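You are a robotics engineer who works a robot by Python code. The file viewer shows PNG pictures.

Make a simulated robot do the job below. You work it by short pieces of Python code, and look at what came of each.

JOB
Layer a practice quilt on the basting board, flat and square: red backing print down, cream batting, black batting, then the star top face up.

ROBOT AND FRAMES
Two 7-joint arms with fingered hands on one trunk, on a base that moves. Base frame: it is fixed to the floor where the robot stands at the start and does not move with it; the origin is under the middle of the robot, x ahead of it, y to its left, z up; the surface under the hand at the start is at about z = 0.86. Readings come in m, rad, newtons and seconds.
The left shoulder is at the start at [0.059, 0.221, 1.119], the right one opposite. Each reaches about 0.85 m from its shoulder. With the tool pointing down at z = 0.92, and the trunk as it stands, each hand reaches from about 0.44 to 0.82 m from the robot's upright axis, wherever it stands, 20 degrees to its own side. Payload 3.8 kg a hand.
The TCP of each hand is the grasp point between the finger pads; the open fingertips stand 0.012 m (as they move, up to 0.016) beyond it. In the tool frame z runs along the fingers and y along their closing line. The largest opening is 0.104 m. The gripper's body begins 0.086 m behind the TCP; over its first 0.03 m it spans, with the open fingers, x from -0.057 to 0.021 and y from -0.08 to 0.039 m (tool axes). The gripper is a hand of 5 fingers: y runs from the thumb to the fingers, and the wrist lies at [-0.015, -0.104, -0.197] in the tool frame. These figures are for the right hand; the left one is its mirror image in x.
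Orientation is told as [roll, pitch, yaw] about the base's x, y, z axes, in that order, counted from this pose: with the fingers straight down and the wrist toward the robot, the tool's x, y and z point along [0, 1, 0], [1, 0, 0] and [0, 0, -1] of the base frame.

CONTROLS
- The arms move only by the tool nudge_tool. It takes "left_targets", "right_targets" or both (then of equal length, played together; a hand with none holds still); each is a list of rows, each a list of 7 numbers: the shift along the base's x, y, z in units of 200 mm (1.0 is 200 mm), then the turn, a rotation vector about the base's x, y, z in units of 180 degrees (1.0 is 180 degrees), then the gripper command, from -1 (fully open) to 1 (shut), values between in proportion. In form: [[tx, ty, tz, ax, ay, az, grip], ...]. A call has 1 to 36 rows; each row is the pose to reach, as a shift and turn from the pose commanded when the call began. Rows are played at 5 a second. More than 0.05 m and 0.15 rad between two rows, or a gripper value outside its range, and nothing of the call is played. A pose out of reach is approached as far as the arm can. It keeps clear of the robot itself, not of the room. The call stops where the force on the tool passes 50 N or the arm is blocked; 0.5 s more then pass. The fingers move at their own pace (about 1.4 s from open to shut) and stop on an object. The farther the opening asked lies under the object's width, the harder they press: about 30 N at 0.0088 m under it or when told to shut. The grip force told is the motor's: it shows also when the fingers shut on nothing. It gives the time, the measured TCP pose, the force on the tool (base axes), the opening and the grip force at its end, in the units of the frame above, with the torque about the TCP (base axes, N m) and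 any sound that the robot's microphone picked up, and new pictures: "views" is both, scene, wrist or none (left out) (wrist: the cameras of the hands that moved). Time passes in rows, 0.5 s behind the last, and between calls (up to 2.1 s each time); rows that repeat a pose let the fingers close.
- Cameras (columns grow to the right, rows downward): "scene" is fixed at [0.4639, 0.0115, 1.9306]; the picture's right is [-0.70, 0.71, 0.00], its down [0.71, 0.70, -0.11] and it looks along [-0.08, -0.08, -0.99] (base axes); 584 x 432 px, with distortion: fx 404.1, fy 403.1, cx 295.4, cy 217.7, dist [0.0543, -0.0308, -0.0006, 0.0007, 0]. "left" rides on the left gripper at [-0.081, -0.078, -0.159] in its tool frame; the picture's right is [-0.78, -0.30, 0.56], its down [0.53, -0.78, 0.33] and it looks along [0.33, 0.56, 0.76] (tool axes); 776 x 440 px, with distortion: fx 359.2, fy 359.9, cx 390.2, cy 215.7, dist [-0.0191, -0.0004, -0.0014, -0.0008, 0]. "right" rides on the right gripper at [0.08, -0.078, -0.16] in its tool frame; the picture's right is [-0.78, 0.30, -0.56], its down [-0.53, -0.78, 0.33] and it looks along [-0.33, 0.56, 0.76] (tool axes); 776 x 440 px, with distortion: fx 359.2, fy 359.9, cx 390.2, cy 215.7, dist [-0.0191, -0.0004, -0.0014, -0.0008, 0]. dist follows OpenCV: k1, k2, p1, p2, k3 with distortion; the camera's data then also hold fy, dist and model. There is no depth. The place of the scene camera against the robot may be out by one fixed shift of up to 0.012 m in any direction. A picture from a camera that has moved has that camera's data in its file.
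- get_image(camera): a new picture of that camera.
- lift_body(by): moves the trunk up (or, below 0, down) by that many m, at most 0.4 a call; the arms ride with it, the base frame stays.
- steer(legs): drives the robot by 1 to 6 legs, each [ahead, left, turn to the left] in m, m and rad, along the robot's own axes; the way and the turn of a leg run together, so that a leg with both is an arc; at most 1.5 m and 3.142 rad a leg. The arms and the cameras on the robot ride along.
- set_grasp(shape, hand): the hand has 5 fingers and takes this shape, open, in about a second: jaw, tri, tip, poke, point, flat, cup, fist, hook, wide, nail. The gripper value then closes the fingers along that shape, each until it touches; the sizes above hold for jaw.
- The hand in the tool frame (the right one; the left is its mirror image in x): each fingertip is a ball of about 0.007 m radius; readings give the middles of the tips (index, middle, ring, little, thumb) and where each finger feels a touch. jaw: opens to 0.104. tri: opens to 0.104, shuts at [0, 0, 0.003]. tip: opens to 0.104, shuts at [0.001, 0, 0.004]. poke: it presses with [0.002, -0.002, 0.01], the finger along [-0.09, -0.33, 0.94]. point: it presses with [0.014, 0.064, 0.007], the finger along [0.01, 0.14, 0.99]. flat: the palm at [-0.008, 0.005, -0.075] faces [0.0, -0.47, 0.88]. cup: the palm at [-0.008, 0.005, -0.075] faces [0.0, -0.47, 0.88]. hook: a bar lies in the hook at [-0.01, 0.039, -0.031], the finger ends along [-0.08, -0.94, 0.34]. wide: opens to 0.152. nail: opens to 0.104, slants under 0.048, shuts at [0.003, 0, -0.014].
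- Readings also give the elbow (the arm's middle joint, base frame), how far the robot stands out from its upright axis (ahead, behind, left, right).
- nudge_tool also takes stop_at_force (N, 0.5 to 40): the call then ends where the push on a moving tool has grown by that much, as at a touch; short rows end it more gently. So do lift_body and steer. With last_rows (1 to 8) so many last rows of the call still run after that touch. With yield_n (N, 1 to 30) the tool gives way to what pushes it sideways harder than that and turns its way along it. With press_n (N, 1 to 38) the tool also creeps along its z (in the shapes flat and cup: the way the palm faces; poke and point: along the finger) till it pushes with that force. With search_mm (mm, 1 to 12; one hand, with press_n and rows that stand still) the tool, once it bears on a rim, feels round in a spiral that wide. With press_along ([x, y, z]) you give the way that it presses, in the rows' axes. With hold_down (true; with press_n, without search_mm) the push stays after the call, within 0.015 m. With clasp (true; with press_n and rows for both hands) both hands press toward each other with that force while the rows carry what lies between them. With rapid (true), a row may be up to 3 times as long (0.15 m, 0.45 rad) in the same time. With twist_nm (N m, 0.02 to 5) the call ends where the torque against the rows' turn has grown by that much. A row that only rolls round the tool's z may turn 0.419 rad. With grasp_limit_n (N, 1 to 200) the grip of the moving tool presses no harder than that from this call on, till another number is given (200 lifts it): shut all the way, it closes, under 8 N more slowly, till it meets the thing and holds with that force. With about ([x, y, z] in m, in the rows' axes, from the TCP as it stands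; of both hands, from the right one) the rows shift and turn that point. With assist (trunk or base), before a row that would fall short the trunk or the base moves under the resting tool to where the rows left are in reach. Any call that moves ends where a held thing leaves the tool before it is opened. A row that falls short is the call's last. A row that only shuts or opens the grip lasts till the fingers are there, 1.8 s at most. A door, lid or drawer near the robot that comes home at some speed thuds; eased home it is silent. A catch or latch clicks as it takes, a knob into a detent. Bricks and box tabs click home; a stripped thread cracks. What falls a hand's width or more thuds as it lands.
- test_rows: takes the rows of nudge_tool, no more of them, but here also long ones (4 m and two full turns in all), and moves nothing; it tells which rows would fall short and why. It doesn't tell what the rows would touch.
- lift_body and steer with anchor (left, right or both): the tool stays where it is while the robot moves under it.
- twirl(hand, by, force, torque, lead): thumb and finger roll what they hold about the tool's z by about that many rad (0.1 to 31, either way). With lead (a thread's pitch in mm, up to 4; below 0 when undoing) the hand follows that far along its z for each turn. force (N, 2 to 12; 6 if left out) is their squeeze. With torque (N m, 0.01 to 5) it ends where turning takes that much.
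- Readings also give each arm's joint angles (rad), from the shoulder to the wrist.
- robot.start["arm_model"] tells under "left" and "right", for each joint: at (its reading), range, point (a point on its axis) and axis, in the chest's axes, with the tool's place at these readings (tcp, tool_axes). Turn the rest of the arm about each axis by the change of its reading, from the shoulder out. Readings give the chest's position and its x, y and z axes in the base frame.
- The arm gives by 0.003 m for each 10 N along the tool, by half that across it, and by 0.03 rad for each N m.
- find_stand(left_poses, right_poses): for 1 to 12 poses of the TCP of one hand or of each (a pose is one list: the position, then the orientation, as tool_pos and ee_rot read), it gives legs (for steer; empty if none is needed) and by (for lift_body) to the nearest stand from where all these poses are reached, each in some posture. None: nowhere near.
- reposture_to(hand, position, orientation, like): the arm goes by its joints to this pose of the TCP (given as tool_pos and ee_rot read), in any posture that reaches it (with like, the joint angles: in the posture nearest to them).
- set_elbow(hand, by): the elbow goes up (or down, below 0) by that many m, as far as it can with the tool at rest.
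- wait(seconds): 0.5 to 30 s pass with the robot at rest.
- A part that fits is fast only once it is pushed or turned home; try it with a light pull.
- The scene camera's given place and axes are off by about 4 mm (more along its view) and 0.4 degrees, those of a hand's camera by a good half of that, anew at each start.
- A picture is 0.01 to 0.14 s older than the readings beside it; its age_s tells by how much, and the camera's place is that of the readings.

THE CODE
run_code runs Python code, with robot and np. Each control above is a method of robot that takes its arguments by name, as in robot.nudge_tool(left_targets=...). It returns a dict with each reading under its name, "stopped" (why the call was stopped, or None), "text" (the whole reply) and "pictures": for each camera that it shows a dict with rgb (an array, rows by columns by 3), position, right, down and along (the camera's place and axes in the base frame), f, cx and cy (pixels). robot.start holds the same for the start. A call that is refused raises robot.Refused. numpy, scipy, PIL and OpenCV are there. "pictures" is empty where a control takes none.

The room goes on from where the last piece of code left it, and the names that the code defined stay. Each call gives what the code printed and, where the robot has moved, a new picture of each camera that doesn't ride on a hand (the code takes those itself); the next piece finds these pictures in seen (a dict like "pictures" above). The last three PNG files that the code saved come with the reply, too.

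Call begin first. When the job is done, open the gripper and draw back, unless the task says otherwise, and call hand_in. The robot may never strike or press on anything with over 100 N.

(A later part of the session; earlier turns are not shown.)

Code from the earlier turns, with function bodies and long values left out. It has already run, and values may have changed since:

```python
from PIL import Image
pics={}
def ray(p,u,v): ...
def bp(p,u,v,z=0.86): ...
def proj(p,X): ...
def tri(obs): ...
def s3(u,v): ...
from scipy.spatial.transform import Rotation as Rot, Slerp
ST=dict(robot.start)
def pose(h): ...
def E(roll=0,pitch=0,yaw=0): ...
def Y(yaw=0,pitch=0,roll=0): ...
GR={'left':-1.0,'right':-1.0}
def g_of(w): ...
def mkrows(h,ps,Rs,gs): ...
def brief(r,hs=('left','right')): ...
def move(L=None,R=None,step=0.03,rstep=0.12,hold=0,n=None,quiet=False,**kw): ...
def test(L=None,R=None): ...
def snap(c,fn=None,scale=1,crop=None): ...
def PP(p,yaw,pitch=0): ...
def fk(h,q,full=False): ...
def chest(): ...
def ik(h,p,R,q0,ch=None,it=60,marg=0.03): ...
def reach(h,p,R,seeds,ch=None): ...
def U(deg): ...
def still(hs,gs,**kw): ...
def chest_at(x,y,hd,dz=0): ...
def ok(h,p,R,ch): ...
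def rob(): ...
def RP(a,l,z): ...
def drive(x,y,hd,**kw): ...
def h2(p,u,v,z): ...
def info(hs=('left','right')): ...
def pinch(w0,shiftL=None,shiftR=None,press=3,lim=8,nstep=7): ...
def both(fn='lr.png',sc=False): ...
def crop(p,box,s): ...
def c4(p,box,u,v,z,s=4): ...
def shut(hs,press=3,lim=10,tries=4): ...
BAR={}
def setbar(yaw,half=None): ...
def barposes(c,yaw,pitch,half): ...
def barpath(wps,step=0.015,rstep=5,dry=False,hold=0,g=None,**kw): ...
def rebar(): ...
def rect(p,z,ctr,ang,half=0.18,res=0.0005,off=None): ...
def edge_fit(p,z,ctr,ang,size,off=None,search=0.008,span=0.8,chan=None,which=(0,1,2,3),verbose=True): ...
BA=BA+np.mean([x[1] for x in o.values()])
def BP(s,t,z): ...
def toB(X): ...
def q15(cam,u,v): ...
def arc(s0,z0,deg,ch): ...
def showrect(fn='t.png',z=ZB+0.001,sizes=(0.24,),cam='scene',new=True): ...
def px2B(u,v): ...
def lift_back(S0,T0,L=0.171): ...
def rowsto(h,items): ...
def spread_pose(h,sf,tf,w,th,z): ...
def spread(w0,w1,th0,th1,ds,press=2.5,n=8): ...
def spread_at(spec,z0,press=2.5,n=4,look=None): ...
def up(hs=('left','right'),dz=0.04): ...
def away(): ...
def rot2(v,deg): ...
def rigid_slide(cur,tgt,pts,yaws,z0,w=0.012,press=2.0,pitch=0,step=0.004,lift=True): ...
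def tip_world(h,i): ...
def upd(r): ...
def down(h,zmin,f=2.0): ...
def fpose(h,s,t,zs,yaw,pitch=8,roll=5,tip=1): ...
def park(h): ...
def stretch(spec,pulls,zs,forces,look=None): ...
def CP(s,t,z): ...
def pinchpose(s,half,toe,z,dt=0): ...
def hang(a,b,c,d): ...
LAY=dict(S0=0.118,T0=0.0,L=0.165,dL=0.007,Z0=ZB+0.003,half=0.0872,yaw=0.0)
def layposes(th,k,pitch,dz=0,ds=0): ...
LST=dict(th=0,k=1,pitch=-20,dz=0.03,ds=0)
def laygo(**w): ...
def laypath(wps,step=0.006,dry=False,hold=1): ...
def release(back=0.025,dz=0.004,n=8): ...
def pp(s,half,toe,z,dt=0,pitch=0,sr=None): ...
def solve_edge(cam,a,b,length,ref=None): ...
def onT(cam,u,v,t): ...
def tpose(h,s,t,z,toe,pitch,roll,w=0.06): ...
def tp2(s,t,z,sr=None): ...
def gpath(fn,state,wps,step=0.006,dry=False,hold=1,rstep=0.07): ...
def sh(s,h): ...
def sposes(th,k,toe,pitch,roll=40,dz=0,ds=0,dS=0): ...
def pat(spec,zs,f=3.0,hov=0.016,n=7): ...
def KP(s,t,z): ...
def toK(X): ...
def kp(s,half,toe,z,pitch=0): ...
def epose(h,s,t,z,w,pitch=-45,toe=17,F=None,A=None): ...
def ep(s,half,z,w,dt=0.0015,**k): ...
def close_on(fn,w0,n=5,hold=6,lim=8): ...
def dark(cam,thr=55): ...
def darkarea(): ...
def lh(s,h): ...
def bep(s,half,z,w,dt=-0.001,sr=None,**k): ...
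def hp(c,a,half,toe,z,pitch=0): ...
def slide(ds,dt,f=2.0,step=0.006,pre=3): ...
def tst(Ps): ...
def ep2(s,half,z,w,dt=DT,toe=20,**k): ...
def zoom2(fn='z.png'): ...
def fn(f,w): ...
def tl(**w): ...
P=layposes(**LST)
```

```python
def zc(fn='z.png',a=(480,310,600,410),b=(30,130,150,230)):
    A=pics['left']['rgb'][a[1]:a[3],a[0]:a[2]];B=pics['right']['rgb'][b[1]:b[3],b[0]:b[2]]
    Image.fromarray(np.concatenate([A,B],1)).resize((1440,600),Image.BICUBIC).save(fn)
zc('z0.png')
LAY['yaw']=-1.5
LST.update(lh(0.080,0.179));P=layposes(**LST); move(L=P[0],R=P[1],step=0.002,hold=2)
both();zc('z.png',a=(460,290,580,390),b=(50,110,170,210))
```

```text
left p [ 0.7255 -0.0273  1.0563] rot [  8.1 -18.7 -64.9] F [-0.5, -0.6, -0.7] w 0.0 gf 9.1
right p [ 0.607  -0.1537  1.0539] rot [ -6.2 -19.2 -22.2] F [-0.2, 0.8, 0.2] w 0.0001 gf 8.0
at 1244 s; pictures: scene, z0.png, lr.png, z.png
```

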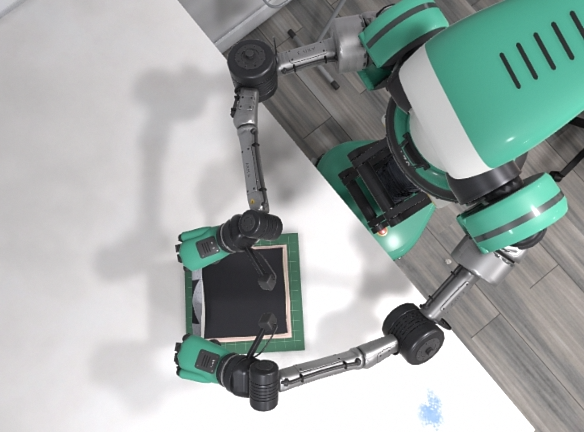

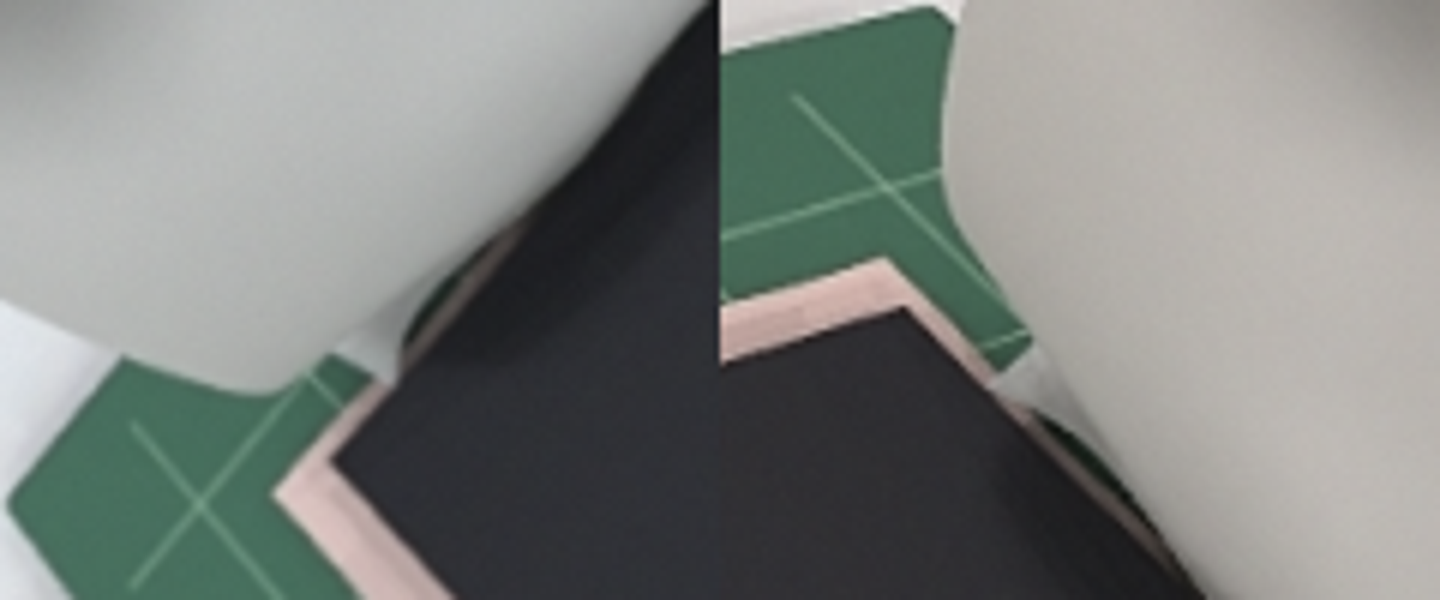

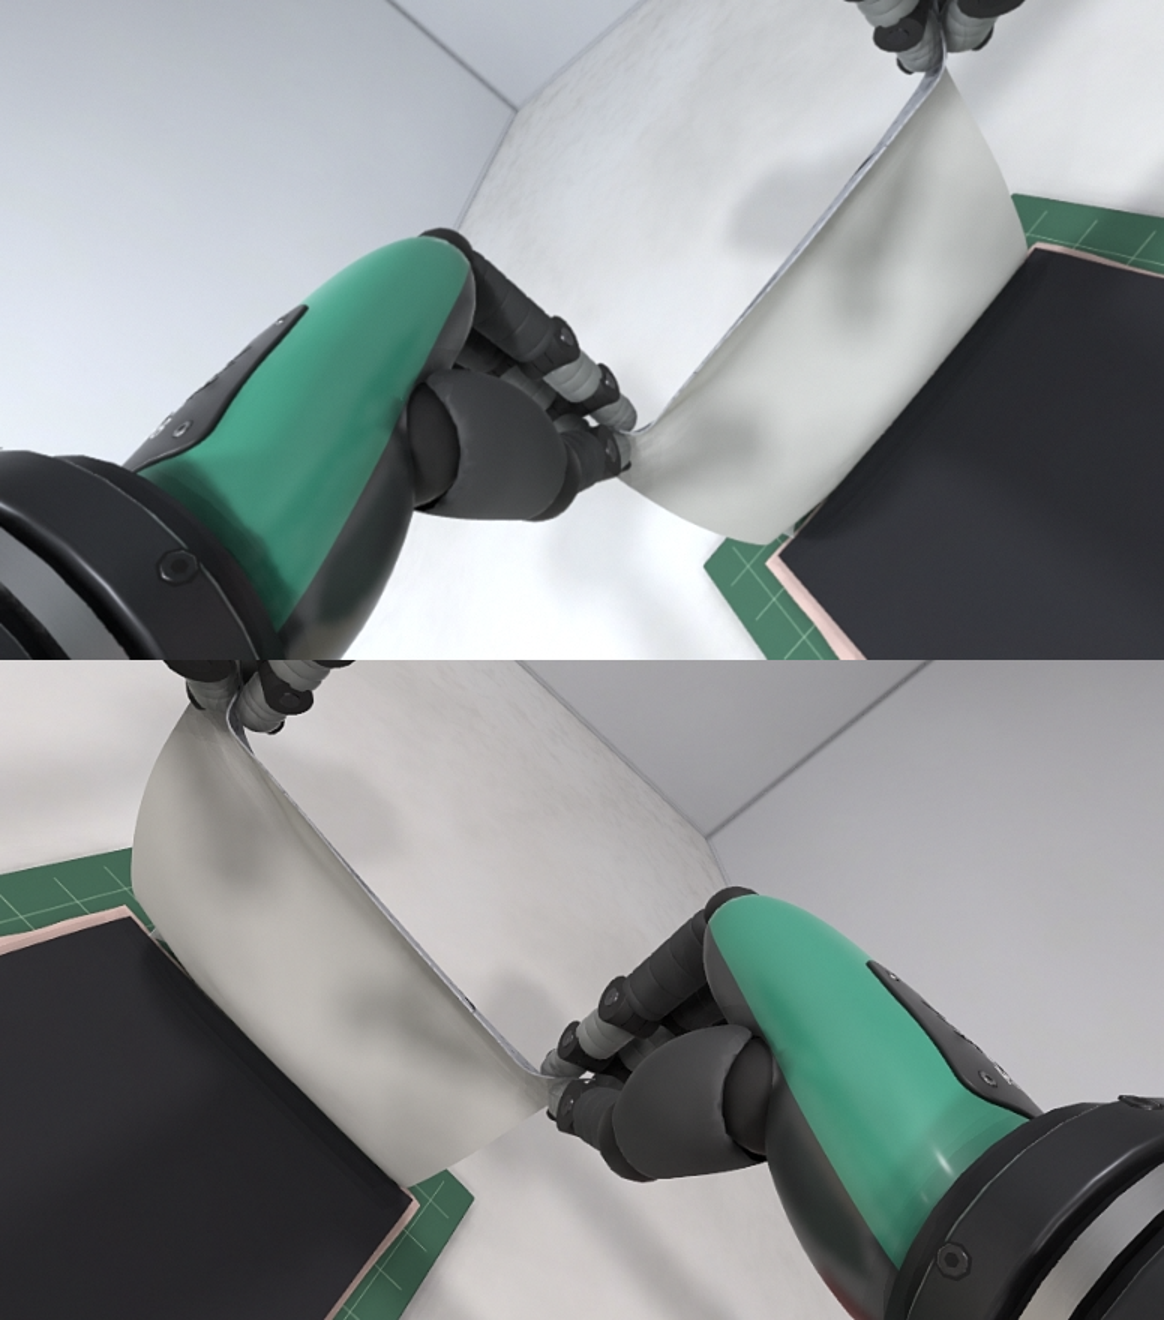

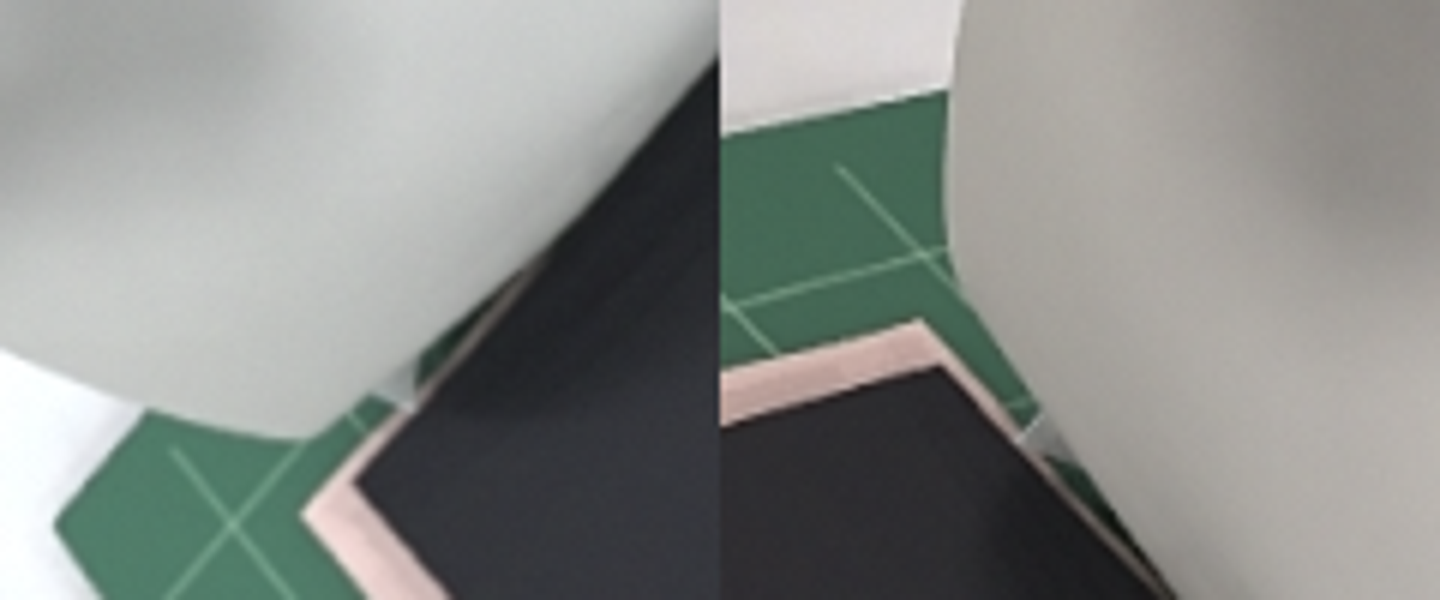

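```python
laypath([lh(0.077,0.185)],step=0.001,hold=3)
both();zc('z.png',a=(460,290,580,390),b=(50,110,170,210))
```

```text
left p [ 0.7255 -0.0233  1.0636] rot [  7.9 -18.2 -64.3] F [-0.5, -0.6, 0.7] w 0.0 gf 8.3
right p [ 0.6056 -0.1489  1.0617] rot [ -6.7 -19.1 -22.1] F [0.9, 1.4, 0.2] w 0.0001 gf 8.2
{'th': np.float64(8.303462731363046), 'k': np.float64(0.983999414453804), 'pitch': -20, 'dz': 0, 'ds': 0} [array([0.0788, 0.0862, 1.0636]), array([ 0.0731, -0.0873,  1.0617])]
at 1246 s; pictures: scene, lr.png, z.png
```

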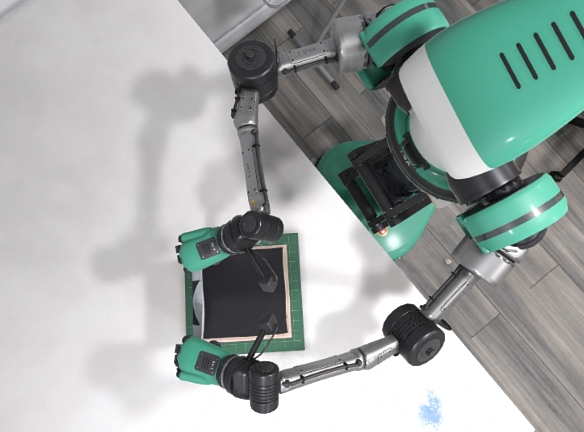

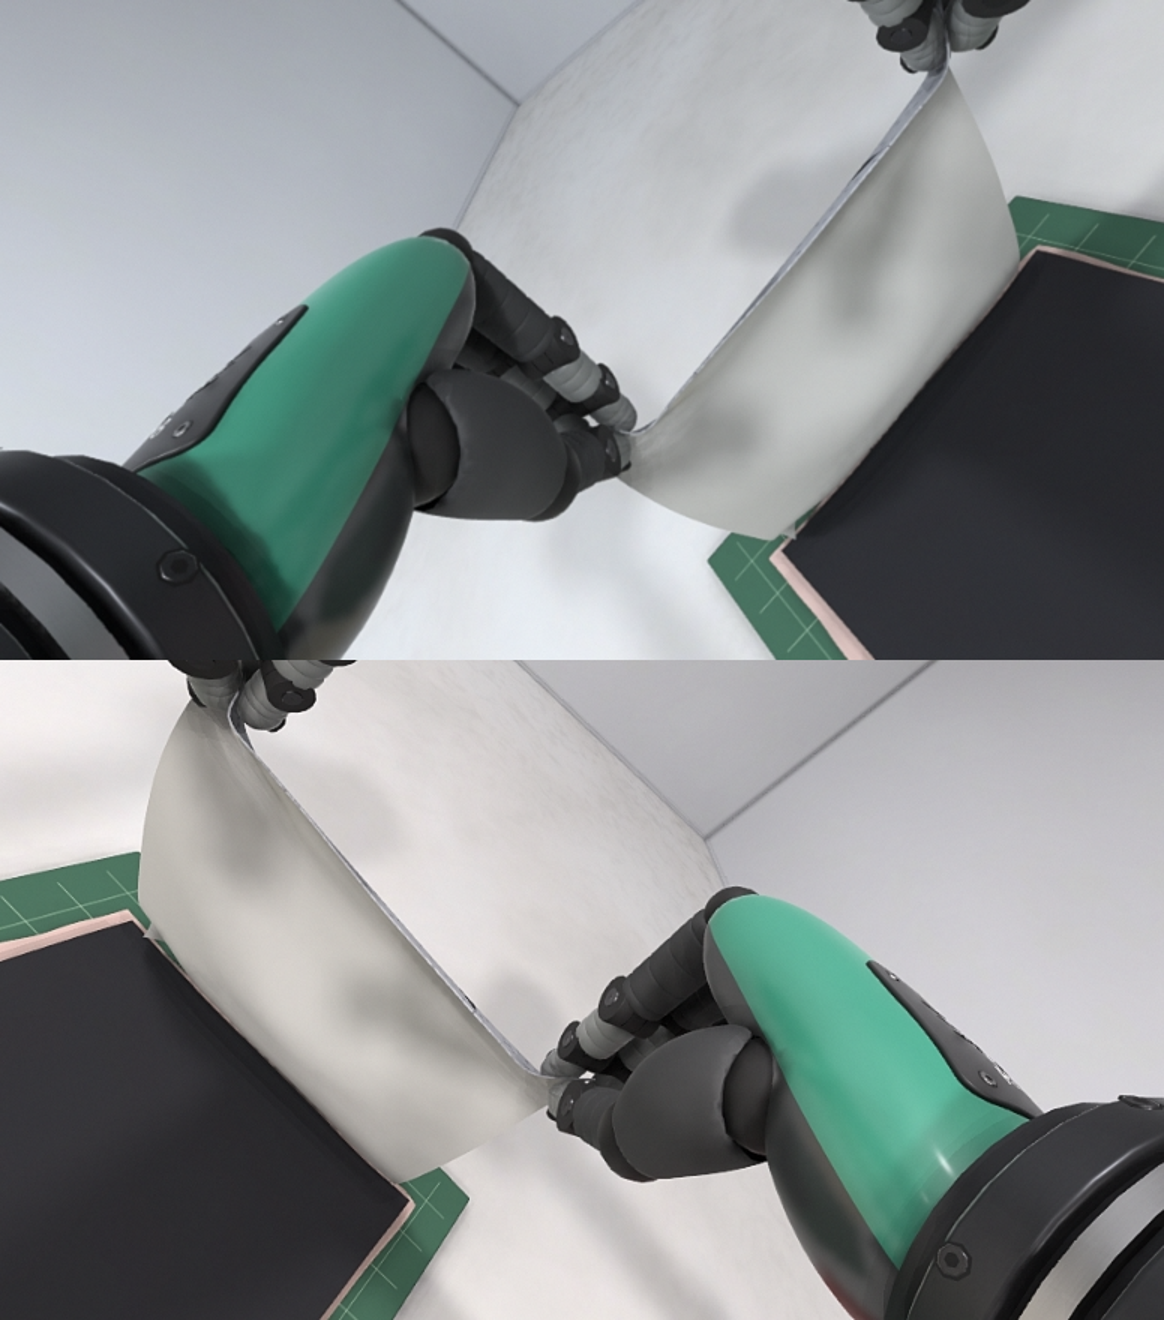

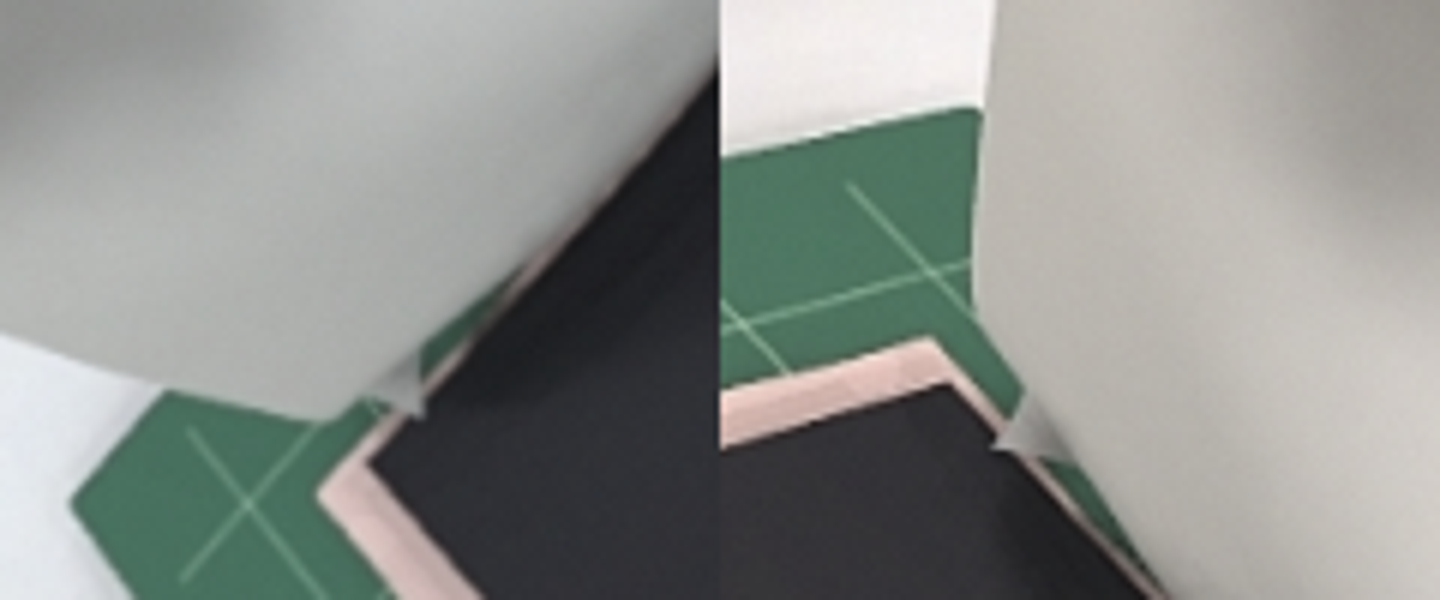

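```python
laypath([lh(0.077,0.192)],step=0.001,hold=3)
both();zc('z.png',a=(470,300,590,400),b=(40,120,160,220))
```

```text
left p [ 0.723  -0.0267  1.0709] rot [  7.9 -18.2 -64.3] F [-0.3, -0.1, -0.5] w 0.0 gf 7.6
right p [ 0.6061 -0.152   1.0689] rot [ -6.3 -19.3 -22.3] F [0.0, 0.6, -0.3] w 0.0001 gf 8.1
{'th': np.float64(8.004728857292855), 'k': np.float64(1.0204691767614649), 'pitch': -20, 'dz': 0, 'ds': 0} [array([0.0792, 0.082 , 1.0709]), array([ 0.0755, -0.0893,  1.0689])]
at 1249 s; pictures: scene, lr.png, z.png
```

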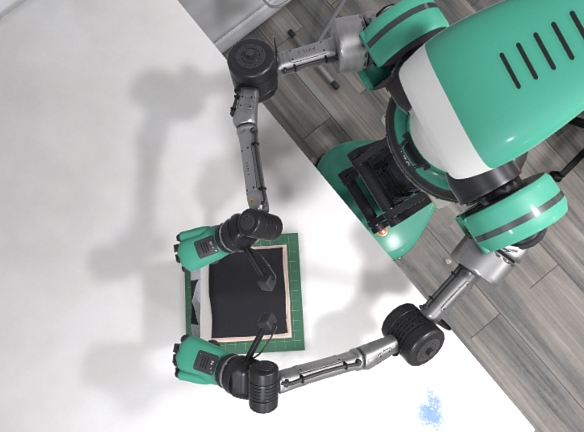

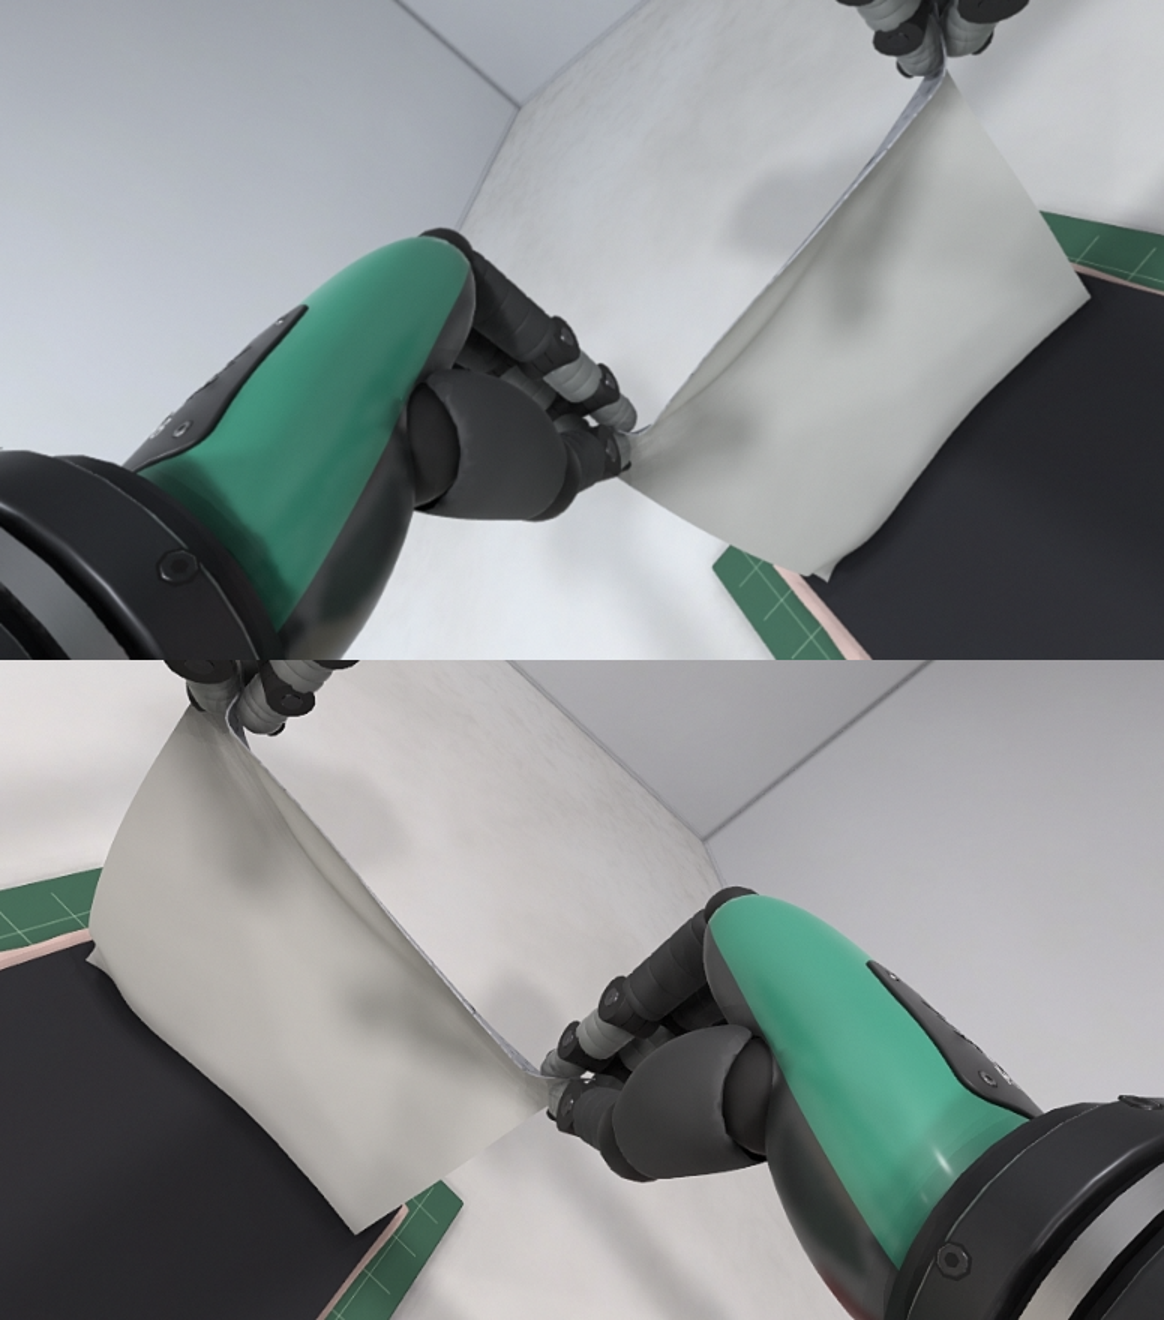

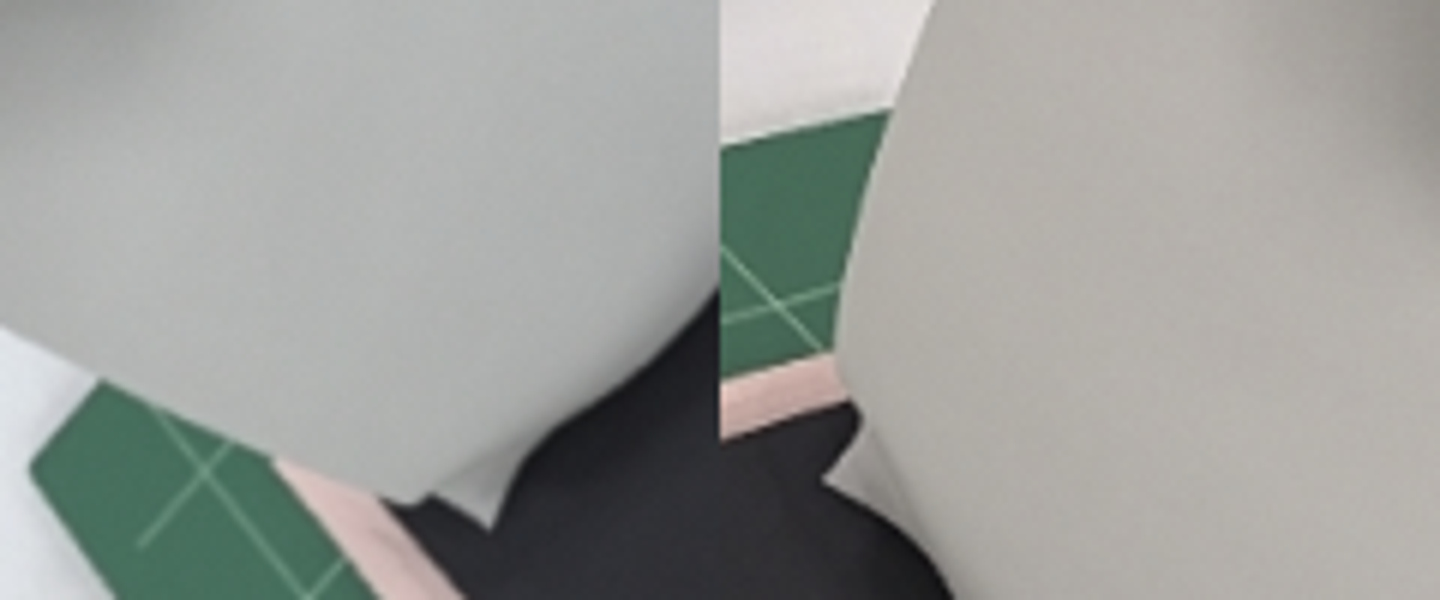

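```python
print(toB(tri([q15('left',828,582),q15('right',86,961)])),toB(tri([q15('left',1091,297),q15('right',356,1234)])))
laypath([lh(0.080,0.208)],step=0.002,hold=3)
upd(robot.wait(seconds=1.5))
both();zc('z.png',a=(510,340,630,440),b=(0,150,120,250))
```

```text
[0.0781 0.095  0.8872] [ 0.0713 -0.0937  0.8953]
left p [ 0.727  -0.0279  1.0857] rot [  8.  -18.6 -64.8] F [-1.0, -0.6, 0.0] w 0.0 gf 8.4
right p [ 0.6092 -0.154   1.0828] rot [ -6.  -18.6 -22.5] F [0.7, 0.9, 0.5] w 0.0001 gf 8.6
{'th': np.float64(6.58194465517801), 'k': np.float64(1.1020001960675705), 'pitch': -20, 'dz': 0, 'ds': 0} [array([0.083 , 0.0838, 1.0857]), array([ 0.0792, -0.0887,  1.0828])]
at 1253 s; pictures: scene, lr.png, z.png
```

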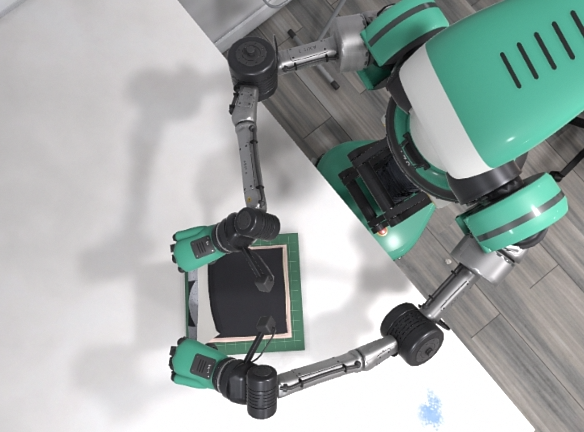

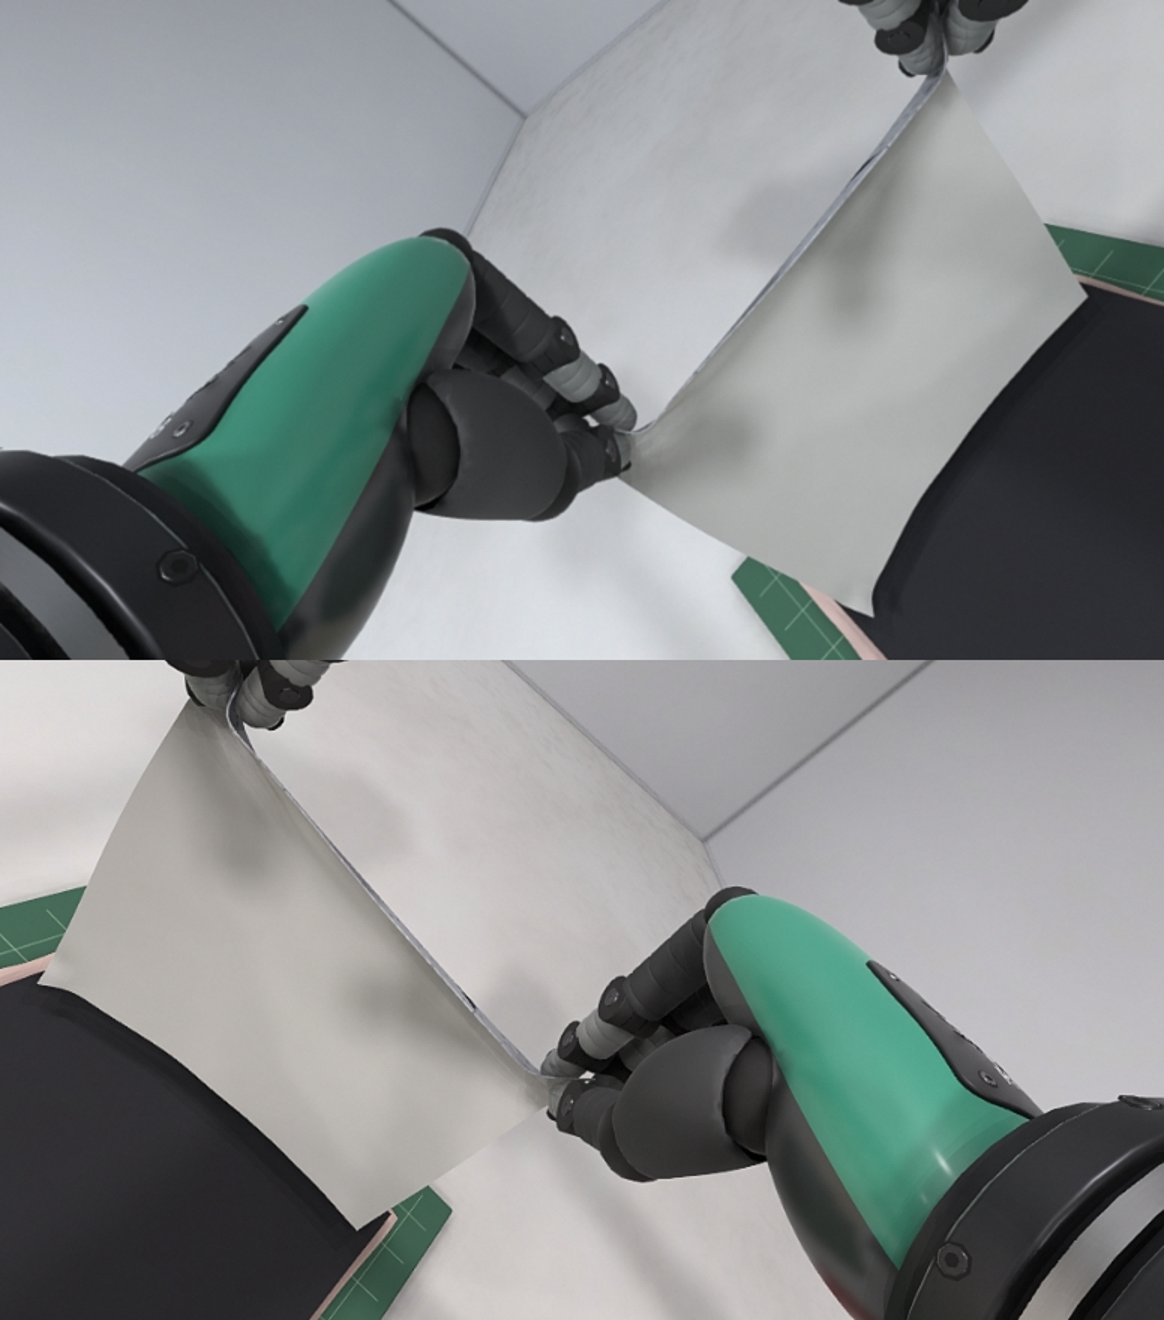

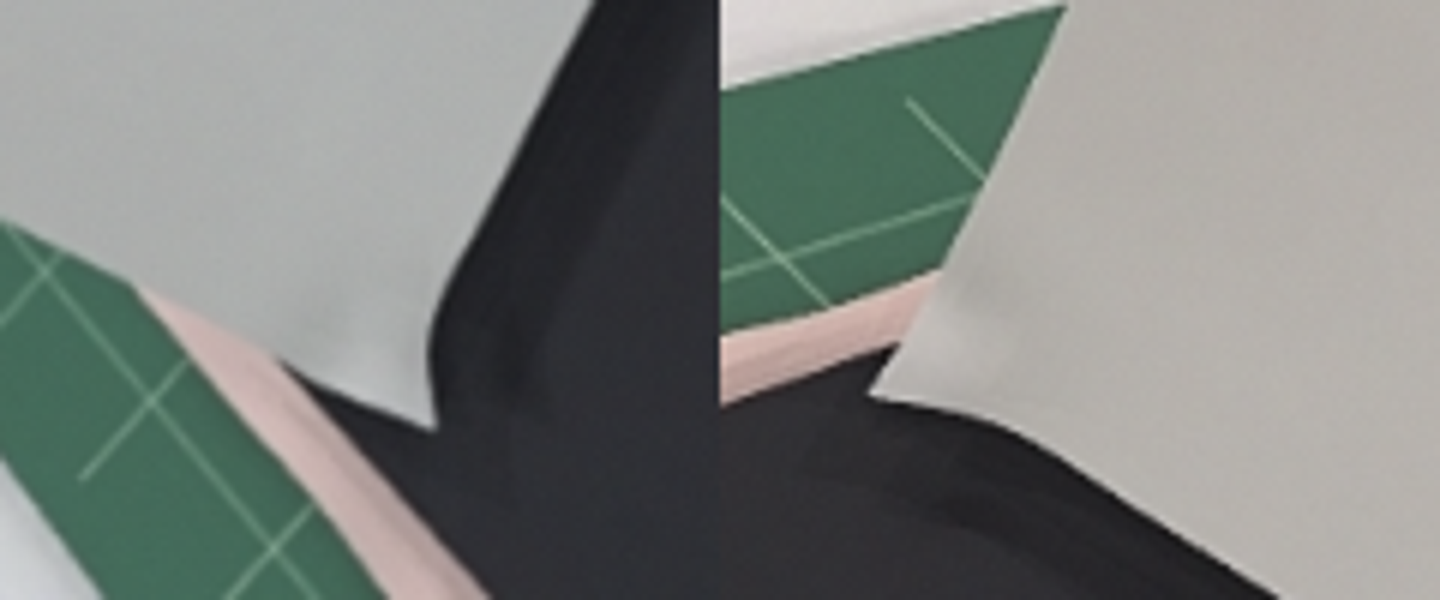

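```python
def settoe(tl_,tr_,half,**w):
    BAR['Rl']=Y(-tl_);BAR['Rr']=Y(tr_);LAY['half']=half;LST.update(w)
    P=layposes(**LST)
    t=robot.test_rows(**{h+'_targets':mkrows(h,[P[i][0]],[P[i][1]],[GR[h]]) for i,h in enumerate(('left','right'))})['text'].split('\nleft fingertips')[0]
    print(t)
    if t.startswith('every'):
        move(L=P[0],R=P[1],step=0.002,rstep=0.03,hold=4); upd(robot.wait(seconds=1.0))
LAY['yaw']=0.0
settoe(32,32,0.082,**lh(0.085,0.212))
both()
print([ST[k] for k in ST if 'joint' in k][:2])
```

```text
every row is in reach
left p [ 0.7257 -0.0336  1.0904] rot [ 11.3 -16.6 -75.5] F [0.1, 1.0, 0.0] w 0.0 gf 7.8
right p [ 0.6162 -0.1544  1.0873] rot [-10.3 -17.2  -8.3] F [-0.3, 0.1, 0.5] w 0.0001 gf 7.6
[[1.532, 0.333, -0.656, 0.916, 1.312, -1.237, -0.754], [1.756, 0.415, -1.314, 1.555, 0.714, -1.442, 0.93]]
at 1256 s; pictures: scene, lr.png
```

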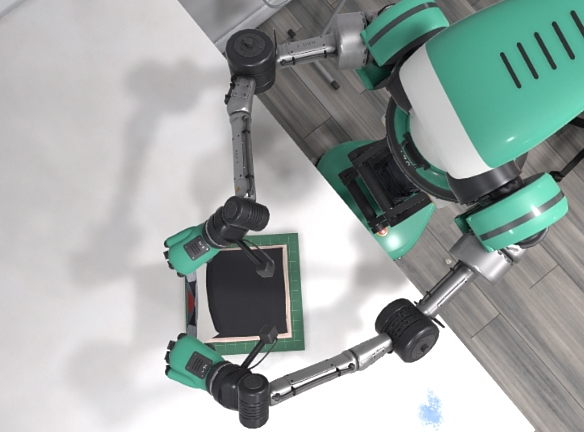

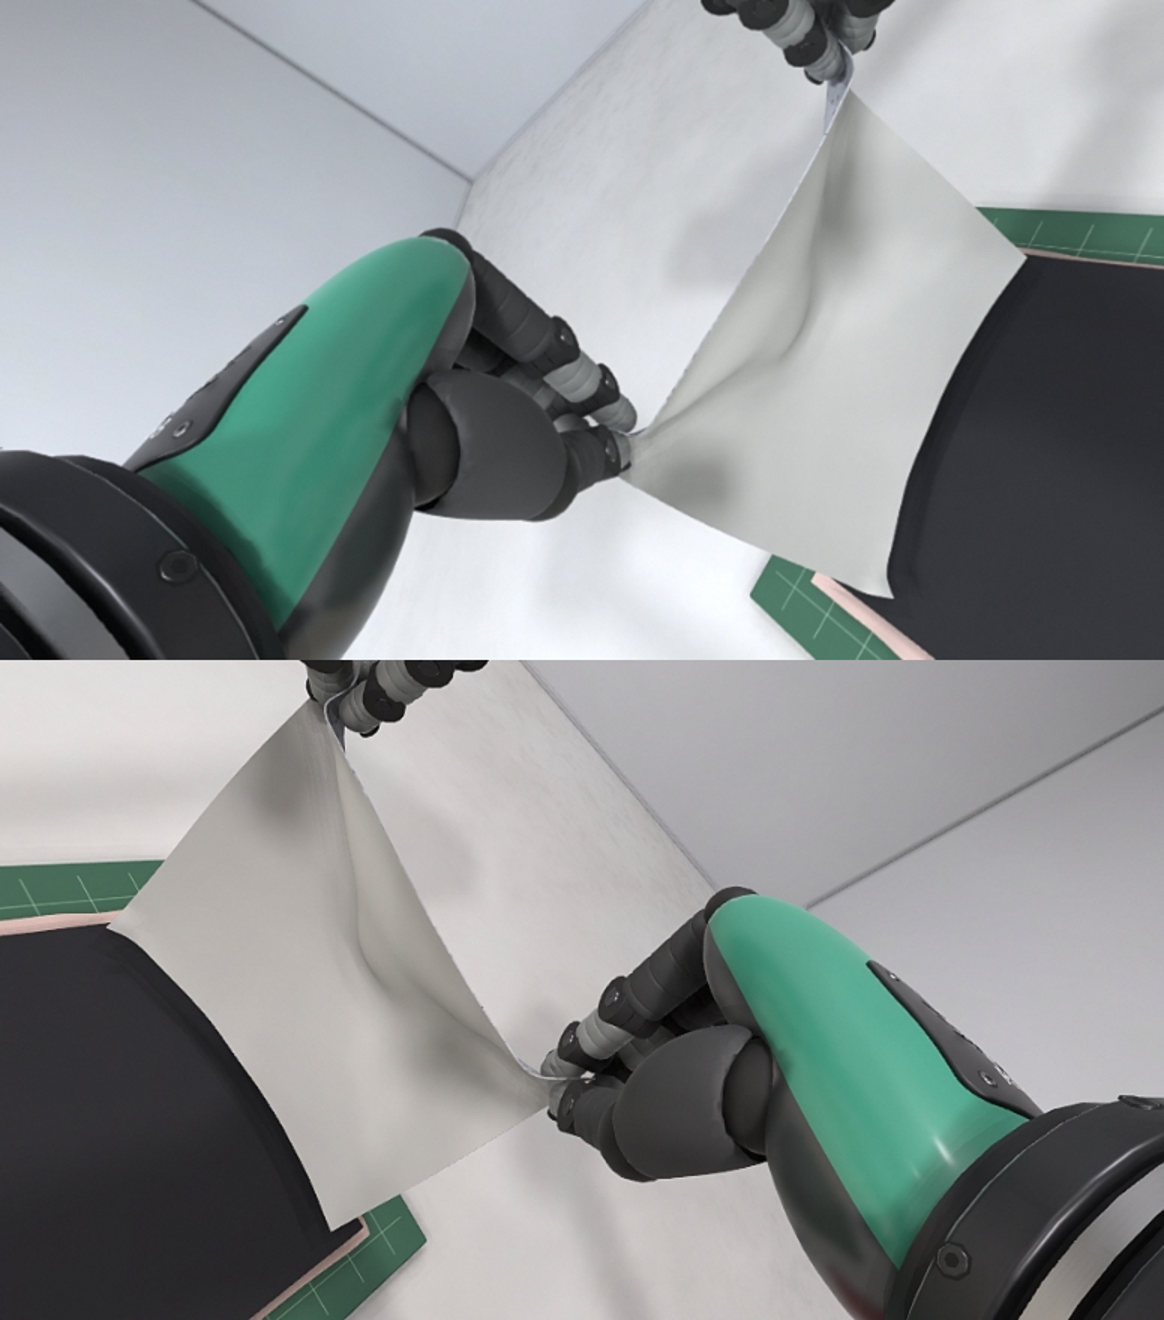

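```python
settoe(18,20,0.0868,pitch=-26)
def gposes(s,t,h,dL,yaw,pitch,half=0.0868,th=0):
    y=BA+yaw; Rb=Y(y)*Y(0,pitch)
    v=-np.sin(np.radians(th))*U(y)+np.array([0,0,np.cos(np.radians(th))])
    Rs=Rot.from_rotvec(np.cross(U(y+90),v)*np.arctan2(dL,2*half))
    c=BP(s,t,0.877+h); d=Rs.apply(U(y+90))*half
    return (c+d,Rs*Rb*BAR['Rl']),(c-d,Rs*Rb*BAR['Rr'])
G=dict(s=0.085,t=-0.003,h=0.212,dL=0.0025,yaw=0.0,pitch=-26,half=0.0868,th=0)
def gp(wps,step=0.003,dry=False,hold=2):
    cur=dict(G);seq=[]
    for w in wps:
        nx=dict(cur);nx.update(w)
        d=max(np.linalg.norm(gposes(**nx)[i][0]-gposes(**cur)[i][0]) for i in(0,1))
        n=max(1,int(np.ceil(d/step)),int(np.ceil(abs(nx['pitch']-cur['pitch'])/2)))
        for i in range(1,n+1): seq.append({k:cur[k]+(nx[k]-cur[k])*i/n for k in cur})
        cur=nx
    seq+=[seq[-1]]*hold; assert len(seq)<=36,len(seq)
    P=[gposes(**s) for s in seq]
    a_={h+'_targets':mkrows(h,[p[i][0] for p in P],[p[i][1] for p in P],[GR[h]]*len(P)) for i,h in enumerate(('left','right'))}
    t=robot.test_rows(**a_)['text'].split('\nleft fingertips')[0]
    if dry or not t.startswith('every'): print(t); return
    r=upd(robot.nudge_tool(**a_)); brief(r); G.update(cur); print({k:round(float(v),4) for k,v in G.items()},[np.round(toB(pose(h)[0]),4) for h in('left','right')])
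for s_ in (0.13,0.14,0.15):
    for pt in(-26,-32):
        print(s_,pt,end=' ');gp([dict(s=s_,t=-0.016,h=0.21,dL=0.02,pitch=pt)],dry=True,step=0.01)
both()
```

```text
every row is in reach
left p [ 0.7275 -0.0278  1.0907] rot [  9.6 -24.2 -62.1] F [-0.7, -2.1, -0.2] w 0.0 gf 8.4
right p [ 0.6117 -0.1593  1.0877] rot [ -9.1 -24.6 -19.9] F [1.0, 0.9, -0.7] w 0.0001 gf 8.0
0.13 -26 every row is in reach
0.13 -32 every row is in reach
0.14 -26 every row is in reach
0.14 -32 every row is in reach
0.15 -26 every row is in reach
0.15 -32 every row is in reach
at 1260 s; pictures: scene, lr.png
```

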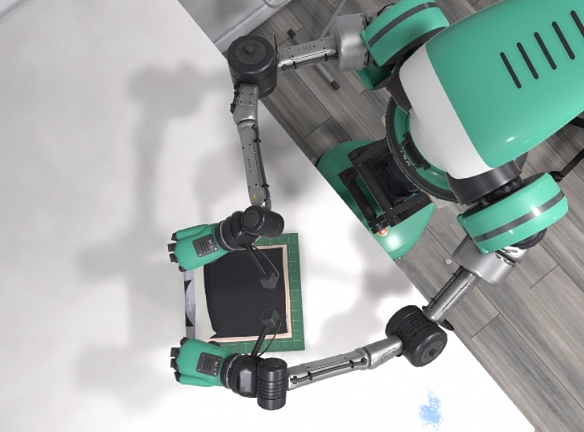

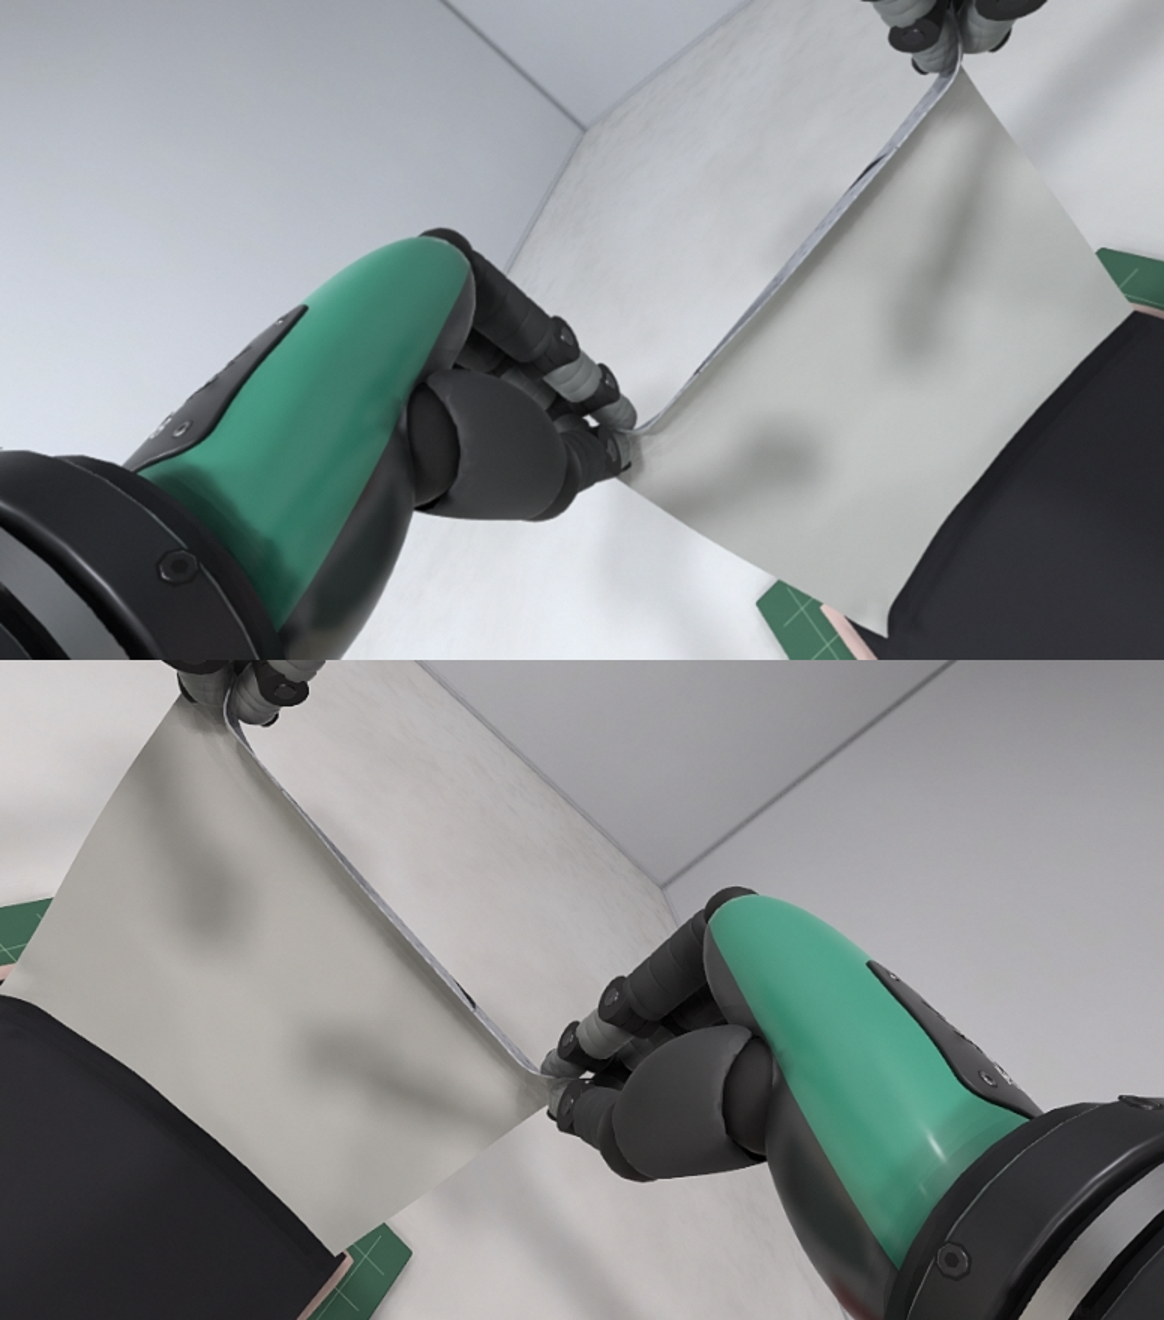

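```python
gp([dict(s=0.135,t=-0.016,h=0.210,dL=0.02,half=0.0864)],step=0.003,hold=4)
upd(robot.wait(seconds=1.0))
both()
```

```text
left p [ 0.7577 -0.0743  1.0978] rot [ 15.4 -22.3 -64.5] F [-0.8, -1.4, 0.2] w 0.0 gf 7.6
right p [ 0.6423 -0.2008  1.0786] rot [ -2.3 -26.9 -22.7] F [1.2, -1.2, -0.2] w 0.0001 gf 8.2
{'s': 0.135, 't': -0.016, 'h': 0.21, 'dL': 0.02, 'yaw': 0.0, 'pitch': -26.0, 'half': 0.0864, 'th': 0.0} [array([0.1368, 0.0697, 1.0978]), array([ 0.135 , -0.1016,  1.0786])]
at 1266 s; pictures: scene, lr.png
```

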